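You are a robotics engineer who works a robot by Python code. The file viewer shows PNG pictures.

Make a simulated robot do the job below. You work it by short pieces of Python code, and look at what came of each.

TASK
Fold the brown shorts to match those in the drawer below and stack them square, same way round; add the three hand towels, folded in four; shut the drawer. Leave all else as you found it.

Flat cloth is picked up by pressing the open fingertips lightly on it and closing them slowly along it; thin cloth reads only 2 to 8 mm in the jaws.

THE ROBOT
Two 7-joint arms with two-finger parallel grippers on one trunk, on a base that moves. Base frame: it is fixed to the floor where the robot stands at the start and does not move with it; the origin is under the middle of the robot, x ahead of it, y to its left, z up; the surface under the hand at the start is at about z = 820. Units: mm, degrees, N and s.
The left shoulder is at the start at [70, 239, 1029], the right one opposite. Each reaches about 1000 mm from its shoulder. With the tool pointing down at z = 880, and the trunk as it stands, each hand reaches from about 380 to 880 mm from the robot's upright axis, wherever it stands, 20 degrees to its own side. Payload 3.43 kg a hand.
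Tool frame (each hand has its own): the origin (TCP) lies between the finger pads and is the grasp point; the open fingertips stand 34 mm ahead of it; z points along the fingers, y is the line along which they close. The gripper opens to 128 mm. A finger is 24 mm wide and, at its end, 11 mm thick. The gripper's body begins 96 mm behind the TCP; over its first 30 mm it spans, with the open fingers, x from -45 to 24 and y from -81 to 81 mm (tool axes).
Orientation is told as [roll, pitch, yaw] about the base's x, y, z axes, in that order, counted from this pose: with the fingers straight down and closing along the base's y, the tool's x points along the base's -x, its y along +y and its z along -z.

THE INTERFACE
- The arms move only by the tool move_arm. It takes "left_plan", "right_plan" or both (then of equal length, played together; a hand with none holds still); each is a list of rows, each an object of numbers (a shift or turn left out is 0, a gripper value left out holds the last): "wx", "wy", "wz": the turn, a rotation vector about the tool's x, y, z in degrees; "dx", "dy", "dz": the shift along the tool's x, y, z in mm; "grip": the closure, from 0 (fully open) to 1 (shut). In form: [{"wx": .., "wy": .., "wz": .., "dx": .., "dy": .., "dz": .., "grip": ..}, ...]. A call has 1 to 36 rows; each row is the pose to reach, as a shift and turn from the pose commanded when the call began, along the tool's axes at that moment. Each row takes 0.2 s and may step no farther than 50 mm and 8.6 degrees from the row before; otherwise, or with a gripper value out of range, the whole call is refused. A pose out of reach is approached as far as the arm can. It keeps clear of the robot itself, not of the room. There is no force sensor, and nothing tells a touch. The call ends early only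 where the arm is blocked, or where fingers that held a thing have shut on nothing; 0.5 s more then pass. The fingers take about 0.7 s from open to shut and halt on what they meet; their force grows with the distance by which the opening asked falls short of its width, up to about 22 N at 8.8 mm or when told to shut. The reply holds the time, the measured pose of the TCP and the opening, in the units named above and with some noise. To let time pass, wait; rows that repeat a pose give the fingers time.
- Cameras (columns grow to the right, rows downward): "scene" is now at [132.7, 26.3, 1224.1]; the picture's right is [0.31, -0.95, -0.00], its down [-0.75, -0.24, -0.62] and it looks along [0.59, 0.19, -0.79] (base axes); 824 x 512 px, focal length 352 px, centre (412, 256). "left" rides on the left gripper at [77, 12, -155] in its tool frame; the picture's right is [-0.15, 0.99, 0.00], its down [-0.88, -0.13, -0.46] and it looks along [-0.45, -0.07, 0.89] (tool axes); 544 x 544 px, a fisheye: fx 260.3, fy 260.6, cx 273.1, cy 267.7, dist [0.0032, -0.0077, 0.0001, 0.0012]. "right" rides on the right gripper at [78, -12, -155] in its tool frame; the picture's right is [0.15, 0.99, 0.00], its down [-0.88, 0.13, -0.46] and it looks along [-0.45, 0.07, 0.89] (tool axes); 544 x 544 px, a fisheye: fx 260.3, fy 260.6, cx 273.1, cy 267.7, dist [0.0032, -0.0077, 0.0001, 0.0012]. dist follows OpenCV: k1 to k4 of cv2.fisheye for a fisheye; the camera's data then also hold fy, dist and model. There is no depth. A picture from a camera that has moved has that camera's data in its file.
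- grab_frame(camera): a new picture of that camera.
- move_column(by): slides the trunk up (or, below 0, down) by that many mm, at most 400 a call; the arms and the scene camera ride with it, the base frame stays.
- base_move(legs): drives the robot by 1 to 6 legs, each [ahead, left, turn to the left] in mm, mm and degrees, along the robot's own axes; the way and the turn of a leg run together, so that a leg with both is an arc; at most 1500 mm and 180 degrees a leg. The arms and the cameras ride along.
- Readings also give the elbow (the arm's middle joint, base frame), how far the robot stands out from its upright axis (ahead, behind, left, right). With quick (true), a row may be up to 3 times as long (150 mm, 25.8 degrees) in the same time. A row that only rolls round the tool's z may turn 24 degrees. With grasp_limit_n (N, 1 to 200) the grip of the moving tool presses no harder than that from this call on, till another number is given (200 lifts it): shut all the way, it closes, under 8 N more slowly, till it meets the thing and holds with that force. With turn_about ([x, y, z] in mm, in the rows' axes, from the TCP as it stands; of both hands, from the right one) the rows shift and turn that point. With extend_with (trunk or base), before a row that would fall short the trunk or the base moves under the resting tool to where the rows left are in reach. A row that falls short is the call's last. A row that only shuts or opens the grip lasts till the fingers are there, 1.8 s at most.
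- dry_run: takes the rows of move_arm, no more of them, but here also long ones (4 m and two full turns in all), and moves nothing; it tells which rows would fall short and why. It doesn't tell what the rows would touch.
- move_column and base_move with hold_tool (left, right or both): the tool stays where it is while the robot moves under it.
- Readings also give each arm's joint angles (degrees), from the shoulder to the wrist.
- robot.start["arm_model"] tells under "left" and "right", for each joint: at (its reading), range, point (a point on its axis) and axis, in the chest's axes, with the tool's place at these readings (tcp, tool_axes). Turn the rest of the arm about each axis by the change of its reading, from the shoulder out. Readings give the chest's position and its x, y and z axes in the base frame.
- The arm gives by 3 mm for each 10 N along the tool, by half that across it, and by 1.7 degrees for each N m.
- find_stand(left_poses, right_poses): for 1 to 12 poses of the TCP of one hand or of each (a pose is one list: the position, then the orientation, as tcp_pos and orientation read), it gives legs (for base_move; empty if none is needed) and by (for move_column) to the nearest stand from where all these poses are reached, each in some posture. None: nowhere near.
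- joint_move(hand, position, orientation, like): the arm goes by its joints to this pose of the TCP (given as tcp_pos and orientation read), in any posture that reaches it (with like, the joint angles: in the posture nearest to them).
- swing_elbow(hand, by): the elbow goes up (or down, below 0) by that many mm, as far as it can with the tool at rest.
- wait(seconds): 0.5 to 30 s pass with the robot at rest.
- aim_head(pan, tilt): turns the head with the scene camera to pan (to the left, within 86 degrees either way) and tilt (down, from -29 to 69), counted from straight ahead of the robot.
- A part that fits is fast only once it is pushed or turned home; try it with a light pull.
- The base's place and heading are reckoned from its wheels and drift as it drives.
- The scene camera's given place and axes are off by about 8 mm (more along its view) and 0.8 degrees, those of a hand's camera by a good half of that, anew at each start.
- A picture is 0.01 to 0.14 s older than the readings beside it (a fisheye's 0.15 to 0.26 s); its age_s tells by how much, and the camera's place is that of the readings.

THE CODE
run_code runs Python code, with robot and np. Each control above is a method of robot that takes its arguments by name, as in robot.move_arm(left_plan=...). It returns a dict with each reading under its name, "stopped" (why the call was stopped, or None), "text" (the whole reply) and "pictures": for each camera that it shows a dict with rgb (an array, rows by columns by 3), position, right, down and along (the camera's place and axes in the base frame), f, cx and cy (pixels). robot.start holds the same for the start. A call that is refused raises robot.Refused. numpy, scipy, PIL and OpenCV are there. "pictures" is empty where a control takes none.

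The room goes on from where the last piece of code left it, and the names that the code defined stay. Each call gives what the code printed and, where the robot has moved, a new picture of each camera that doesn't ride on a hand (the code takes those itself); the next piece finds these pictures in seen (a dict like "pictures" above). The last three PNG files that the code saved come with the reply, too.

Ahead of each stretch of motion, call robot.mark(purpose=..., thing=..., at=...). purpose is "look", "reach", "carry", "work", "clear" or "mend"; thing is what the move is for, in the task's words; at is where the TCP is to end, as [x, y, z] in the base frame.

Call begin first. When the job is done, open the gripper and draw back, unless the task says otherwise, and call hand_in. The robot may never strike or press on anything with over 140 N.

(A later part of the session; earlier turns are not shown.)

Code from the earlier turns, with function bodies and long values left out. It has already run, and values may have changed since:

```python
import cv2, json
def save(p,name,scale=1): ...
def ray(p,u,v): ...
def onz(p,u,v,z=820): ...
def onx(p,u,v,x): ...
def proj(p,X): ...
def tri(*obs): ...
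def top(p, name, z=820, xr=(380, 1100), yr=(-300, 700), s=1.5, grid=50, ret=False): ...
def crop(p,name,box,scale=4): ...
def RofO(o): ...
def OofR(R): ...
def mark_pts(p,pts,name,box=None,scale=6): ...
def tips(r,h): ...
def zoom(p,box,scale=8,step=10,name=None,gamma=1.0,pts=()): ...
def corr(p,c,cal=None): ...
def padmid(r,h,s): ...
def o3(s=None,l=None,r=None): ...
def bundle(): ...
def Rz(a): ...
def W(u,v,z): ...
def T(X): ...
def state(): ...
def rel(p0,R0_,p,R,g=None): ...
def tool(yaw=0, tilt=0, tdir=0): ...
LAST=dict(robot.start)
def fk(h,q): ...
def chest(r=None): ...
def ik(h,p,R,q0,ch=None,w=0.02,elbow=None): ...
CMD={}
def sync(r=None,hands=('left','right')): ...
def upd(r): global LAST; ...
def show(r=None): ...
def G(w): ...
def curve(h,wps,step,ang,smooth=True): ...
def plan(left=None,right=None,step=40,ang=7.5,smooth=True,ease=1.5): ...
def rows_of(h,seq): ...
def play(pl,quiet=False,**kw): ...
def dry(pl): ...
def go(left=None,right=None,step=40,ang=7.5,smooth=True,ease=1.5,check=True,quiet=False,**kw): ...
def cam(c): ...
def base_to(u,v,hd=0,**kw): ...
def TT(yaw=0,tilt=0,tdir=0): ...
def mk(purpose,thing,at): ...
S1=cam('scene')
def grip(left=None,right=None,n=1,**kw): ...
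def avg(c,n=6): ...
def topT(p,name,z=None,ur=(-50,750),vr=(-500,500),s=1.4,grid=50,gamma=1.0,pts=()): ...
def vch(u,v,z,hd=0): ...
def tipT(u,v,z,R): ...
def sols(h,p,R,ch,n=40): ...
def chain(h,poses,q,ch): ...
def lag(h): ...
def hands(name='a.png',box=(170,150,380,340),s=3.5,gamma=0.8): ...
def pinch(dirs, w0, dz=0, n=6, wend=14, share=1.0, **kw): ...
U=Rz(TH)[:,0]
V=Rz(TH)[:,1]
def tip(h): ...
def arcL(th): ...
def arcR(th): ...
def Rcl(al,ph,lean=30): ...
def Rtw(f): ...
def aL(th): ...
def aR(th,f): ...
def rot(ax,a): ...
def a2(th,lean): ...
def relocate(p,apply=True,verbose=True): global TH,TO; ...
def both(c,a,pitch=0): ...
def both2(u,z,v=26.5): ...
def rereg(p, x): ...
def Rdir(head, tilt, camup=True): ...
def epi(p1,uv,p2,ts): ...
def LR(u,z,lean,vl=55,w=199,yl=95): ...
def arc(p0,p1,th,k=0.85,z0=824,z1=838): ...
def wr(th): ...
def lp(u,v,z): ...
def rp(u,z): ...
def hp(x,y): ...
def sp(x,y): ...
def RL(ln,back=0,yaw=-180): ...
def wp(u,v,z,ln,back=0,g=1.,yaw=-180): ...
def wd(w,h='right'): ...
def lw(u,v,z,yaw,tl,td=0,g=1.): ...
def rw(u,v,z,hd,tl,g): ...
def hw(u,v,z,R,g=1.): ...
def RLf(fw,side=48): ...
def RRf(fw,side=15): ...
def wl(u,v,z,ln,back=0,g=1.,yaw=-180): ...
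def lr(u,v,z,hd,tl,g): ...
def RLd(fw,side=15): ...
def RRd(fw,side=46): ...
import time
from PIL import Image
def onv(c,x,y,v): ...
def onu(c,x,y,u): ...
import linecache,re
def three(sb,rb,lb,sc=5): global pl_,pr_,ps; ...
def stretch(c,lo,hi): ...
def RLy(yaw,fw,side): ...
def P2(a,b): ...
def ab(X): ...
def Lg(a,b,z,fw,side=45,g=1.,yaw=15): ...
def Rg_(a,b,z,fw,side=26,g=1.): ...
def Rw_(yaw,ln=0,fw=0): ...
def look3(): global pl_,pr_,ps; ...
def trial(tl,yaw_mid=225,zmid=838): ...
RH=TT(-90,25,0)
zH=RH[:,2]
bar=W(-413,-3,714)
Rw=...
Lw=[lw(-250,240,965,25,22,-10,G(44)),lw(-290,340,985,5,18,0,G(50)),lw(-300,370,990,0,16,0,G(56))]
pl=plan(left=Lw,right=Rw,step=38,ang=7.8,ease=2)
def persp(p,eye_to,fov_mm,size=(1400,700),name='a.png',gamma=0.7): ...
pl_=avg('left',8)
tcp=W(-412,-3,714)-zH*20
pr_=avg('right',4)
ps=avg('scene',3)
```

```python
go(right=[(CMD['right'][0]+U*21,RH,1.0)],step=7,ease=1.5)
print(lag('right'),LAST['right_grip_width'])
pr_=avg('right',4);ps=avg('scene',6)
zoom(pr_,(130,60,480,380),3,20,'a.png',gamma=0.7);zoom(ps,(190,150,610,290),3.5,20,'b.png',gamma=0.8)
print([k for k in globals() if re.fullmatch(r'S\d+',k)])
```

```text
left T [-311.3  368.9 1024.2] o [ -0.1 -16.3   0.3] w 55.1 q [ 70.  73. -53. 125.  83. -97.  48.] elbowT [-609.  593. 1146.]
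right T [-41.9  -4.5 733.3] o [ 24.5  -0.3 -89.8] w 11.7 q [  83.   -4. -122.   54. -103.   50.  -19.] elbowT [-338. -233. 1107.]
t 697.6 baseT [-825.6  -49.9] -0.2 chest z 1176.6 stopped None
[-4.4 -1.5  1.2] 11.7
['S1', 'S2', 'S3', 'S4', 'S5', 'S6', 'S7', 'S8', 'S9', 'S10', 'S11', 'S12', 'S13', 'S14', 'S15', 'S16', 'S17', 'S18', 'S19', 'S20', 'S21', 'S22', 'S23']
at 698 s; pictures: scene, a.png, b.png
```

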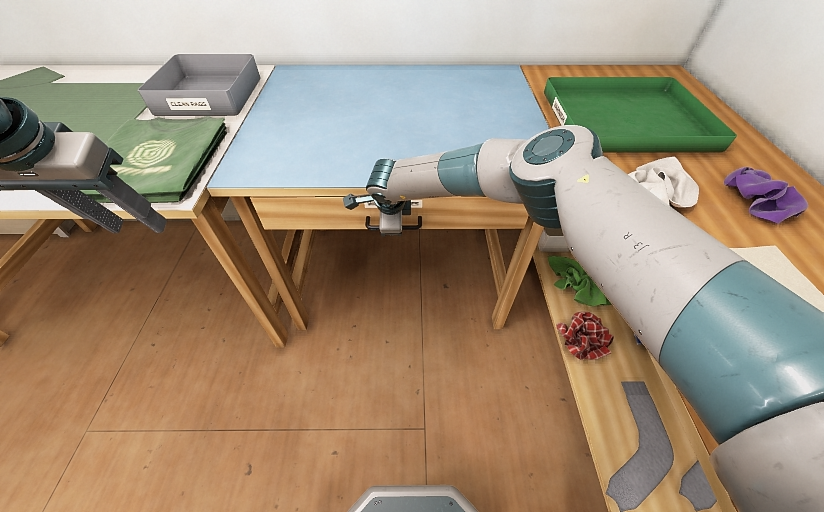

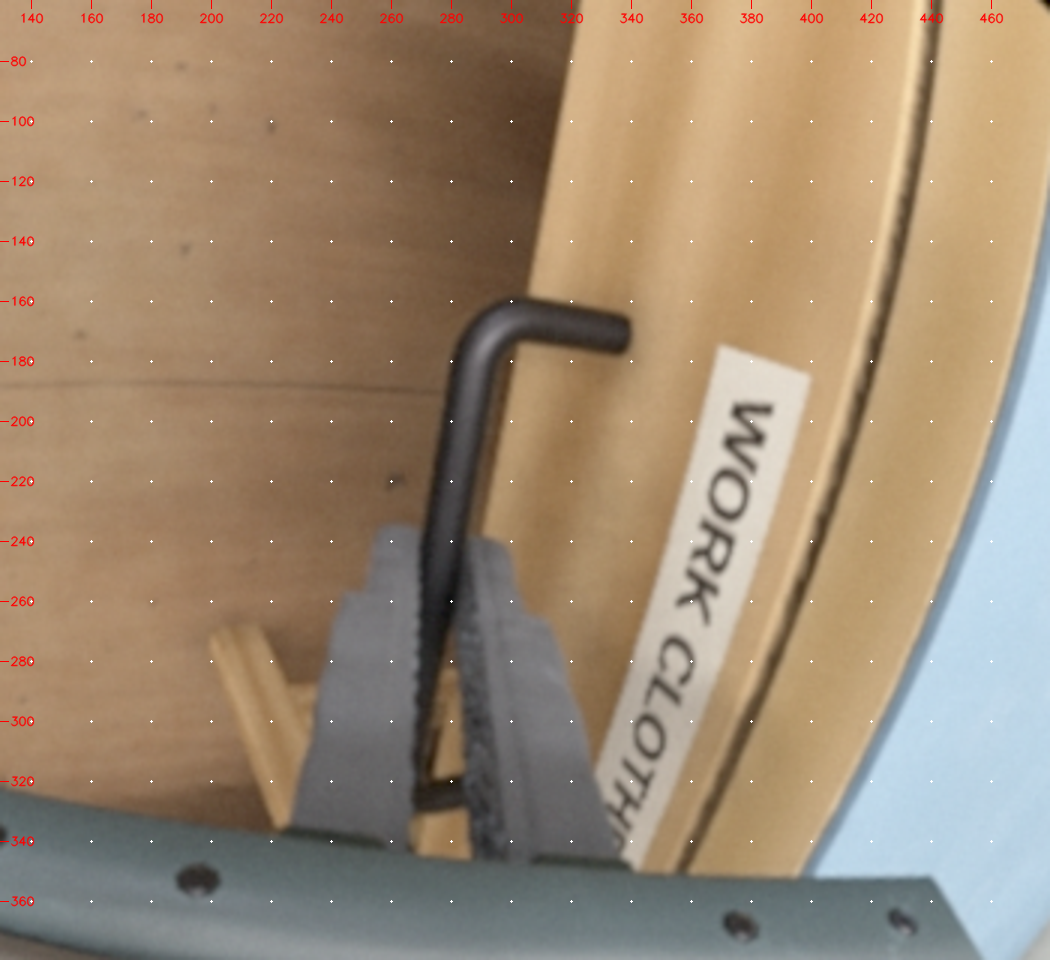

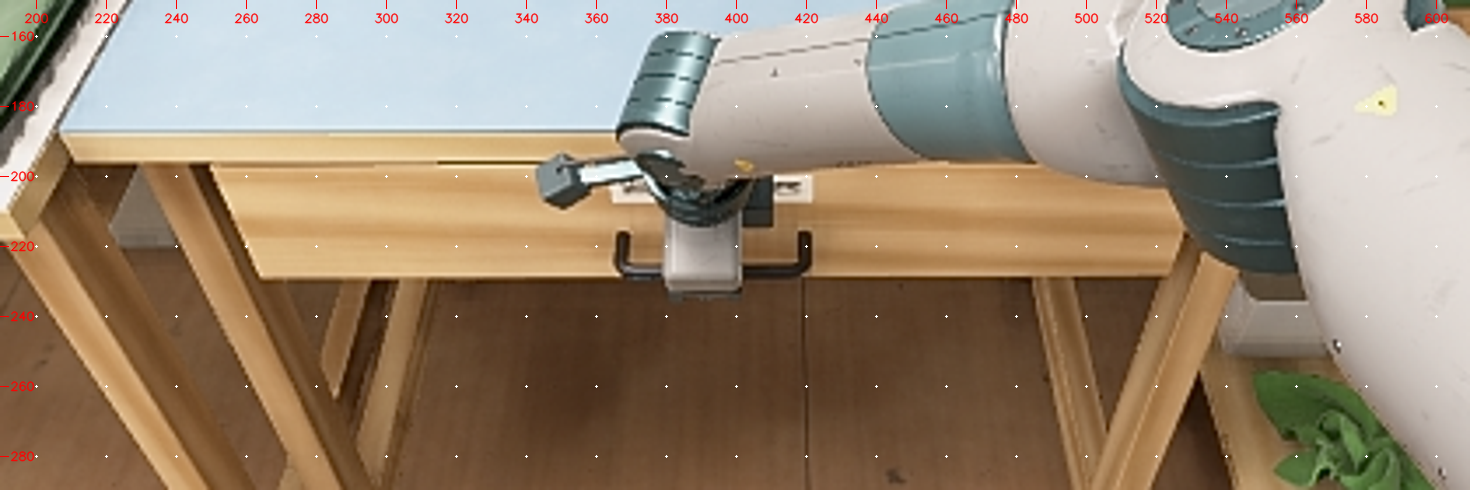

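```python
go(right=[(CMD['right'][0]+U*5,RH,1.0)],step=3,ease=0)
print(lag('right'),LAST['right_grip_width'])
```

```text
left T [-312.3  368.6 1024.9] o [ -0.1 -16.4   0.2] w 55.1 q [ 70.  73. -53. 125.  83. -97.  48.] elbowT [-609.  593. 1146.]
right T [-40.7  -4.5 733.4] o [ 24.3  -0.3 -89.8] w 11.7 q [  82.   -4. -121.   52. -102.   50.  -21.] elbowT [-339. -230. 1105.]
t 698.4 baseT [-824.9  -48.9] -0.5 chest z 1176.6 stopped None
[-8.2 -1.5  1.3] 11.7
at 698 s; pictures: scene
```

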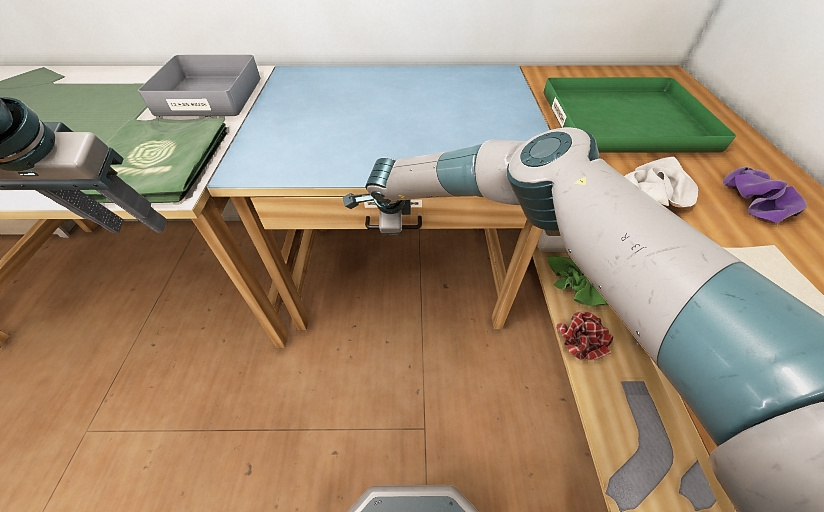

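```python
p0=CMD['right'][0]-U*8
mk('clear','drawer handle',W(-260,-300,1000))
pl={'right':[(CMD['right'][0]-U*5,RH,1.0),(p0,RH,G(20)),(p0,RH,G(30))]}
sv=CMD['right'];CMD['right']=pl['right'][-1]
p2=plan(right=[(p0-zH*30,RH,G(31)),(p0-zH*75,RH,G(34)),hw(-150,-130,870,TT(-115,22,0),G(60)),hw(-250,-320,965,TT(-160,18,0),G(100))],step=34,ang=7,ease=2);CMD['right']=sv
pl['right']+=p2['right']
if dry(pl): play(pl)
time.sleep(1)
ps=avg('scene',6);relocate(ps)
Image.fromarray(np.asarray(ps['rgb']).astype(np.uint8)).resize((1648,1024),Image.LANCZOS).save('a.png')
print('bar now',[T(onz(ps,*q,714)).round(1) for q in[(391,227.3)]])
zoom(ps,(230,170,560,250),5,20,'b.png',gamma=0.8)
Image.fromarray(np.asarray(S1['rgb']).astype(np.uint8)).resize((1648,1024),Image.LANCZOS).save('c.png')
```

```text
left T [-310.9  368.6 1024.3] o [ -0.1 -16.3   0.3] w 55.1 q [ 70.  74. -53. 125.  83. -97.  48.] elbowT [-610.  593. 1146.]
right T [-262.1 -320.5  998.7] o [   6.6   17.3 -158.8] w 98.3 q [ 119.   52. -119.  125.  -97.   69.   52.] elbowT [-501. -609. 1302.]
t 703.1 baseT [-824.7  -48.8] -0.5 chest z 1177.1 stopped None
table shift [-0.5  0.2 -0.   0.1  2.1] {'f': 43, 'l': 33, 'r': 33, 'b': 43} med 0.44
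bar now [array([-35.4,   2.3, 714. ])]
at 703 s; pictures: scene, a.png, b.png, c.png
```

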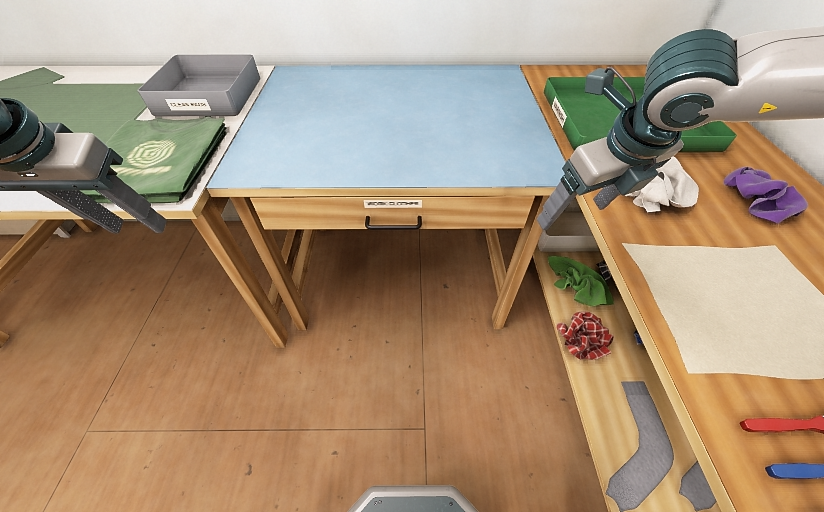

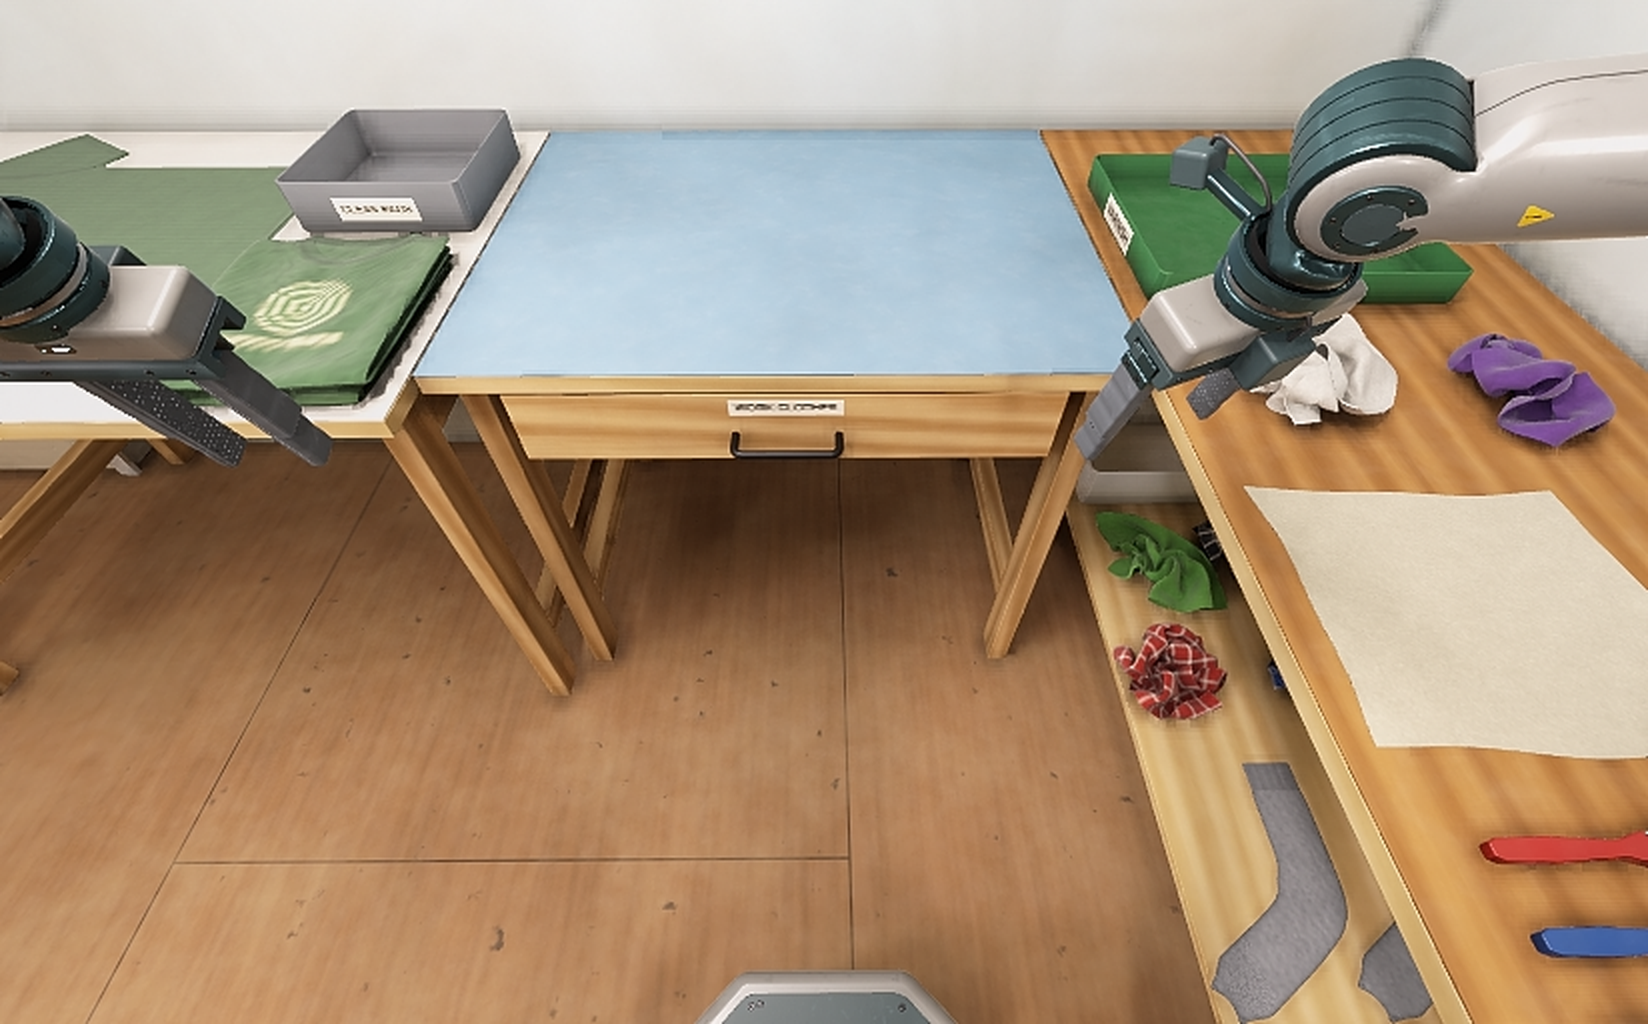

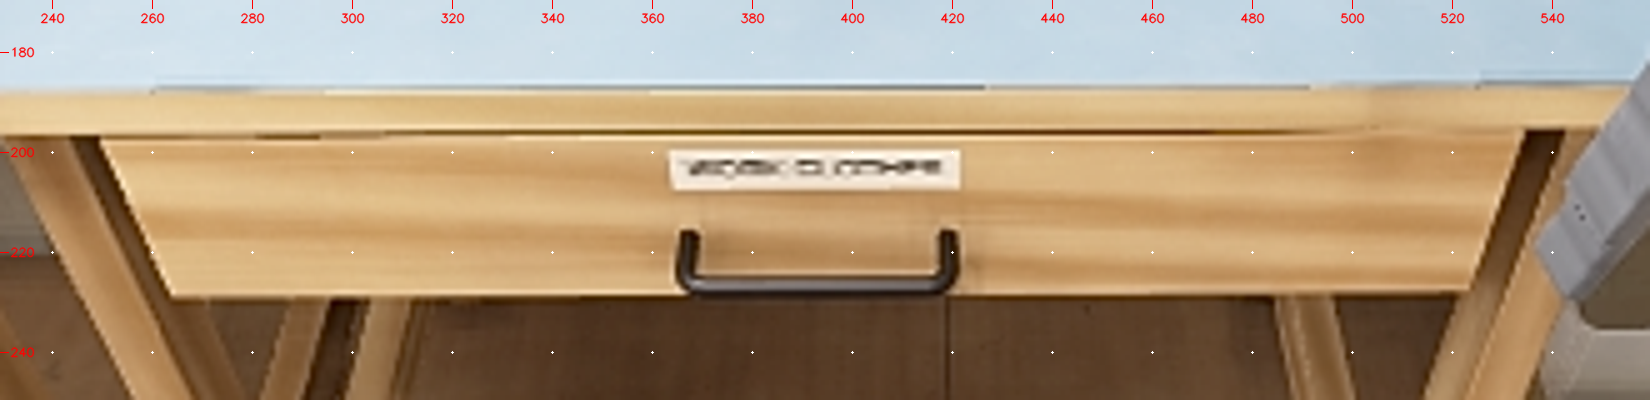

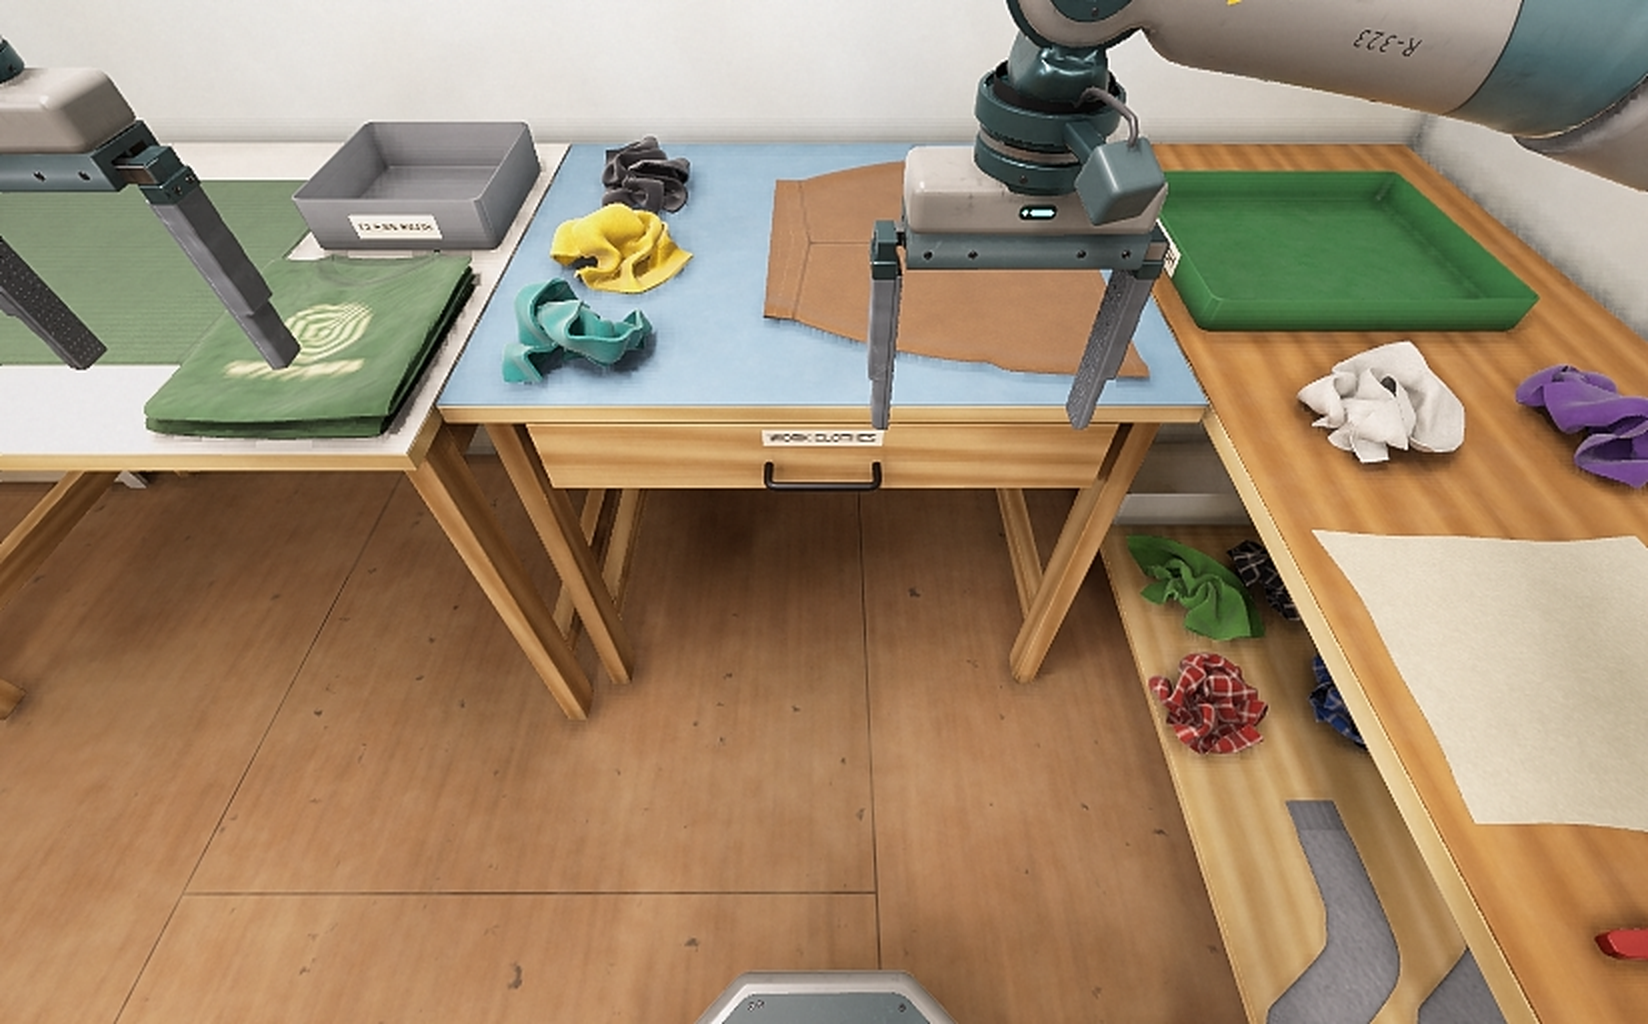

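Request:
hand_in()

```text
Handed in.
```

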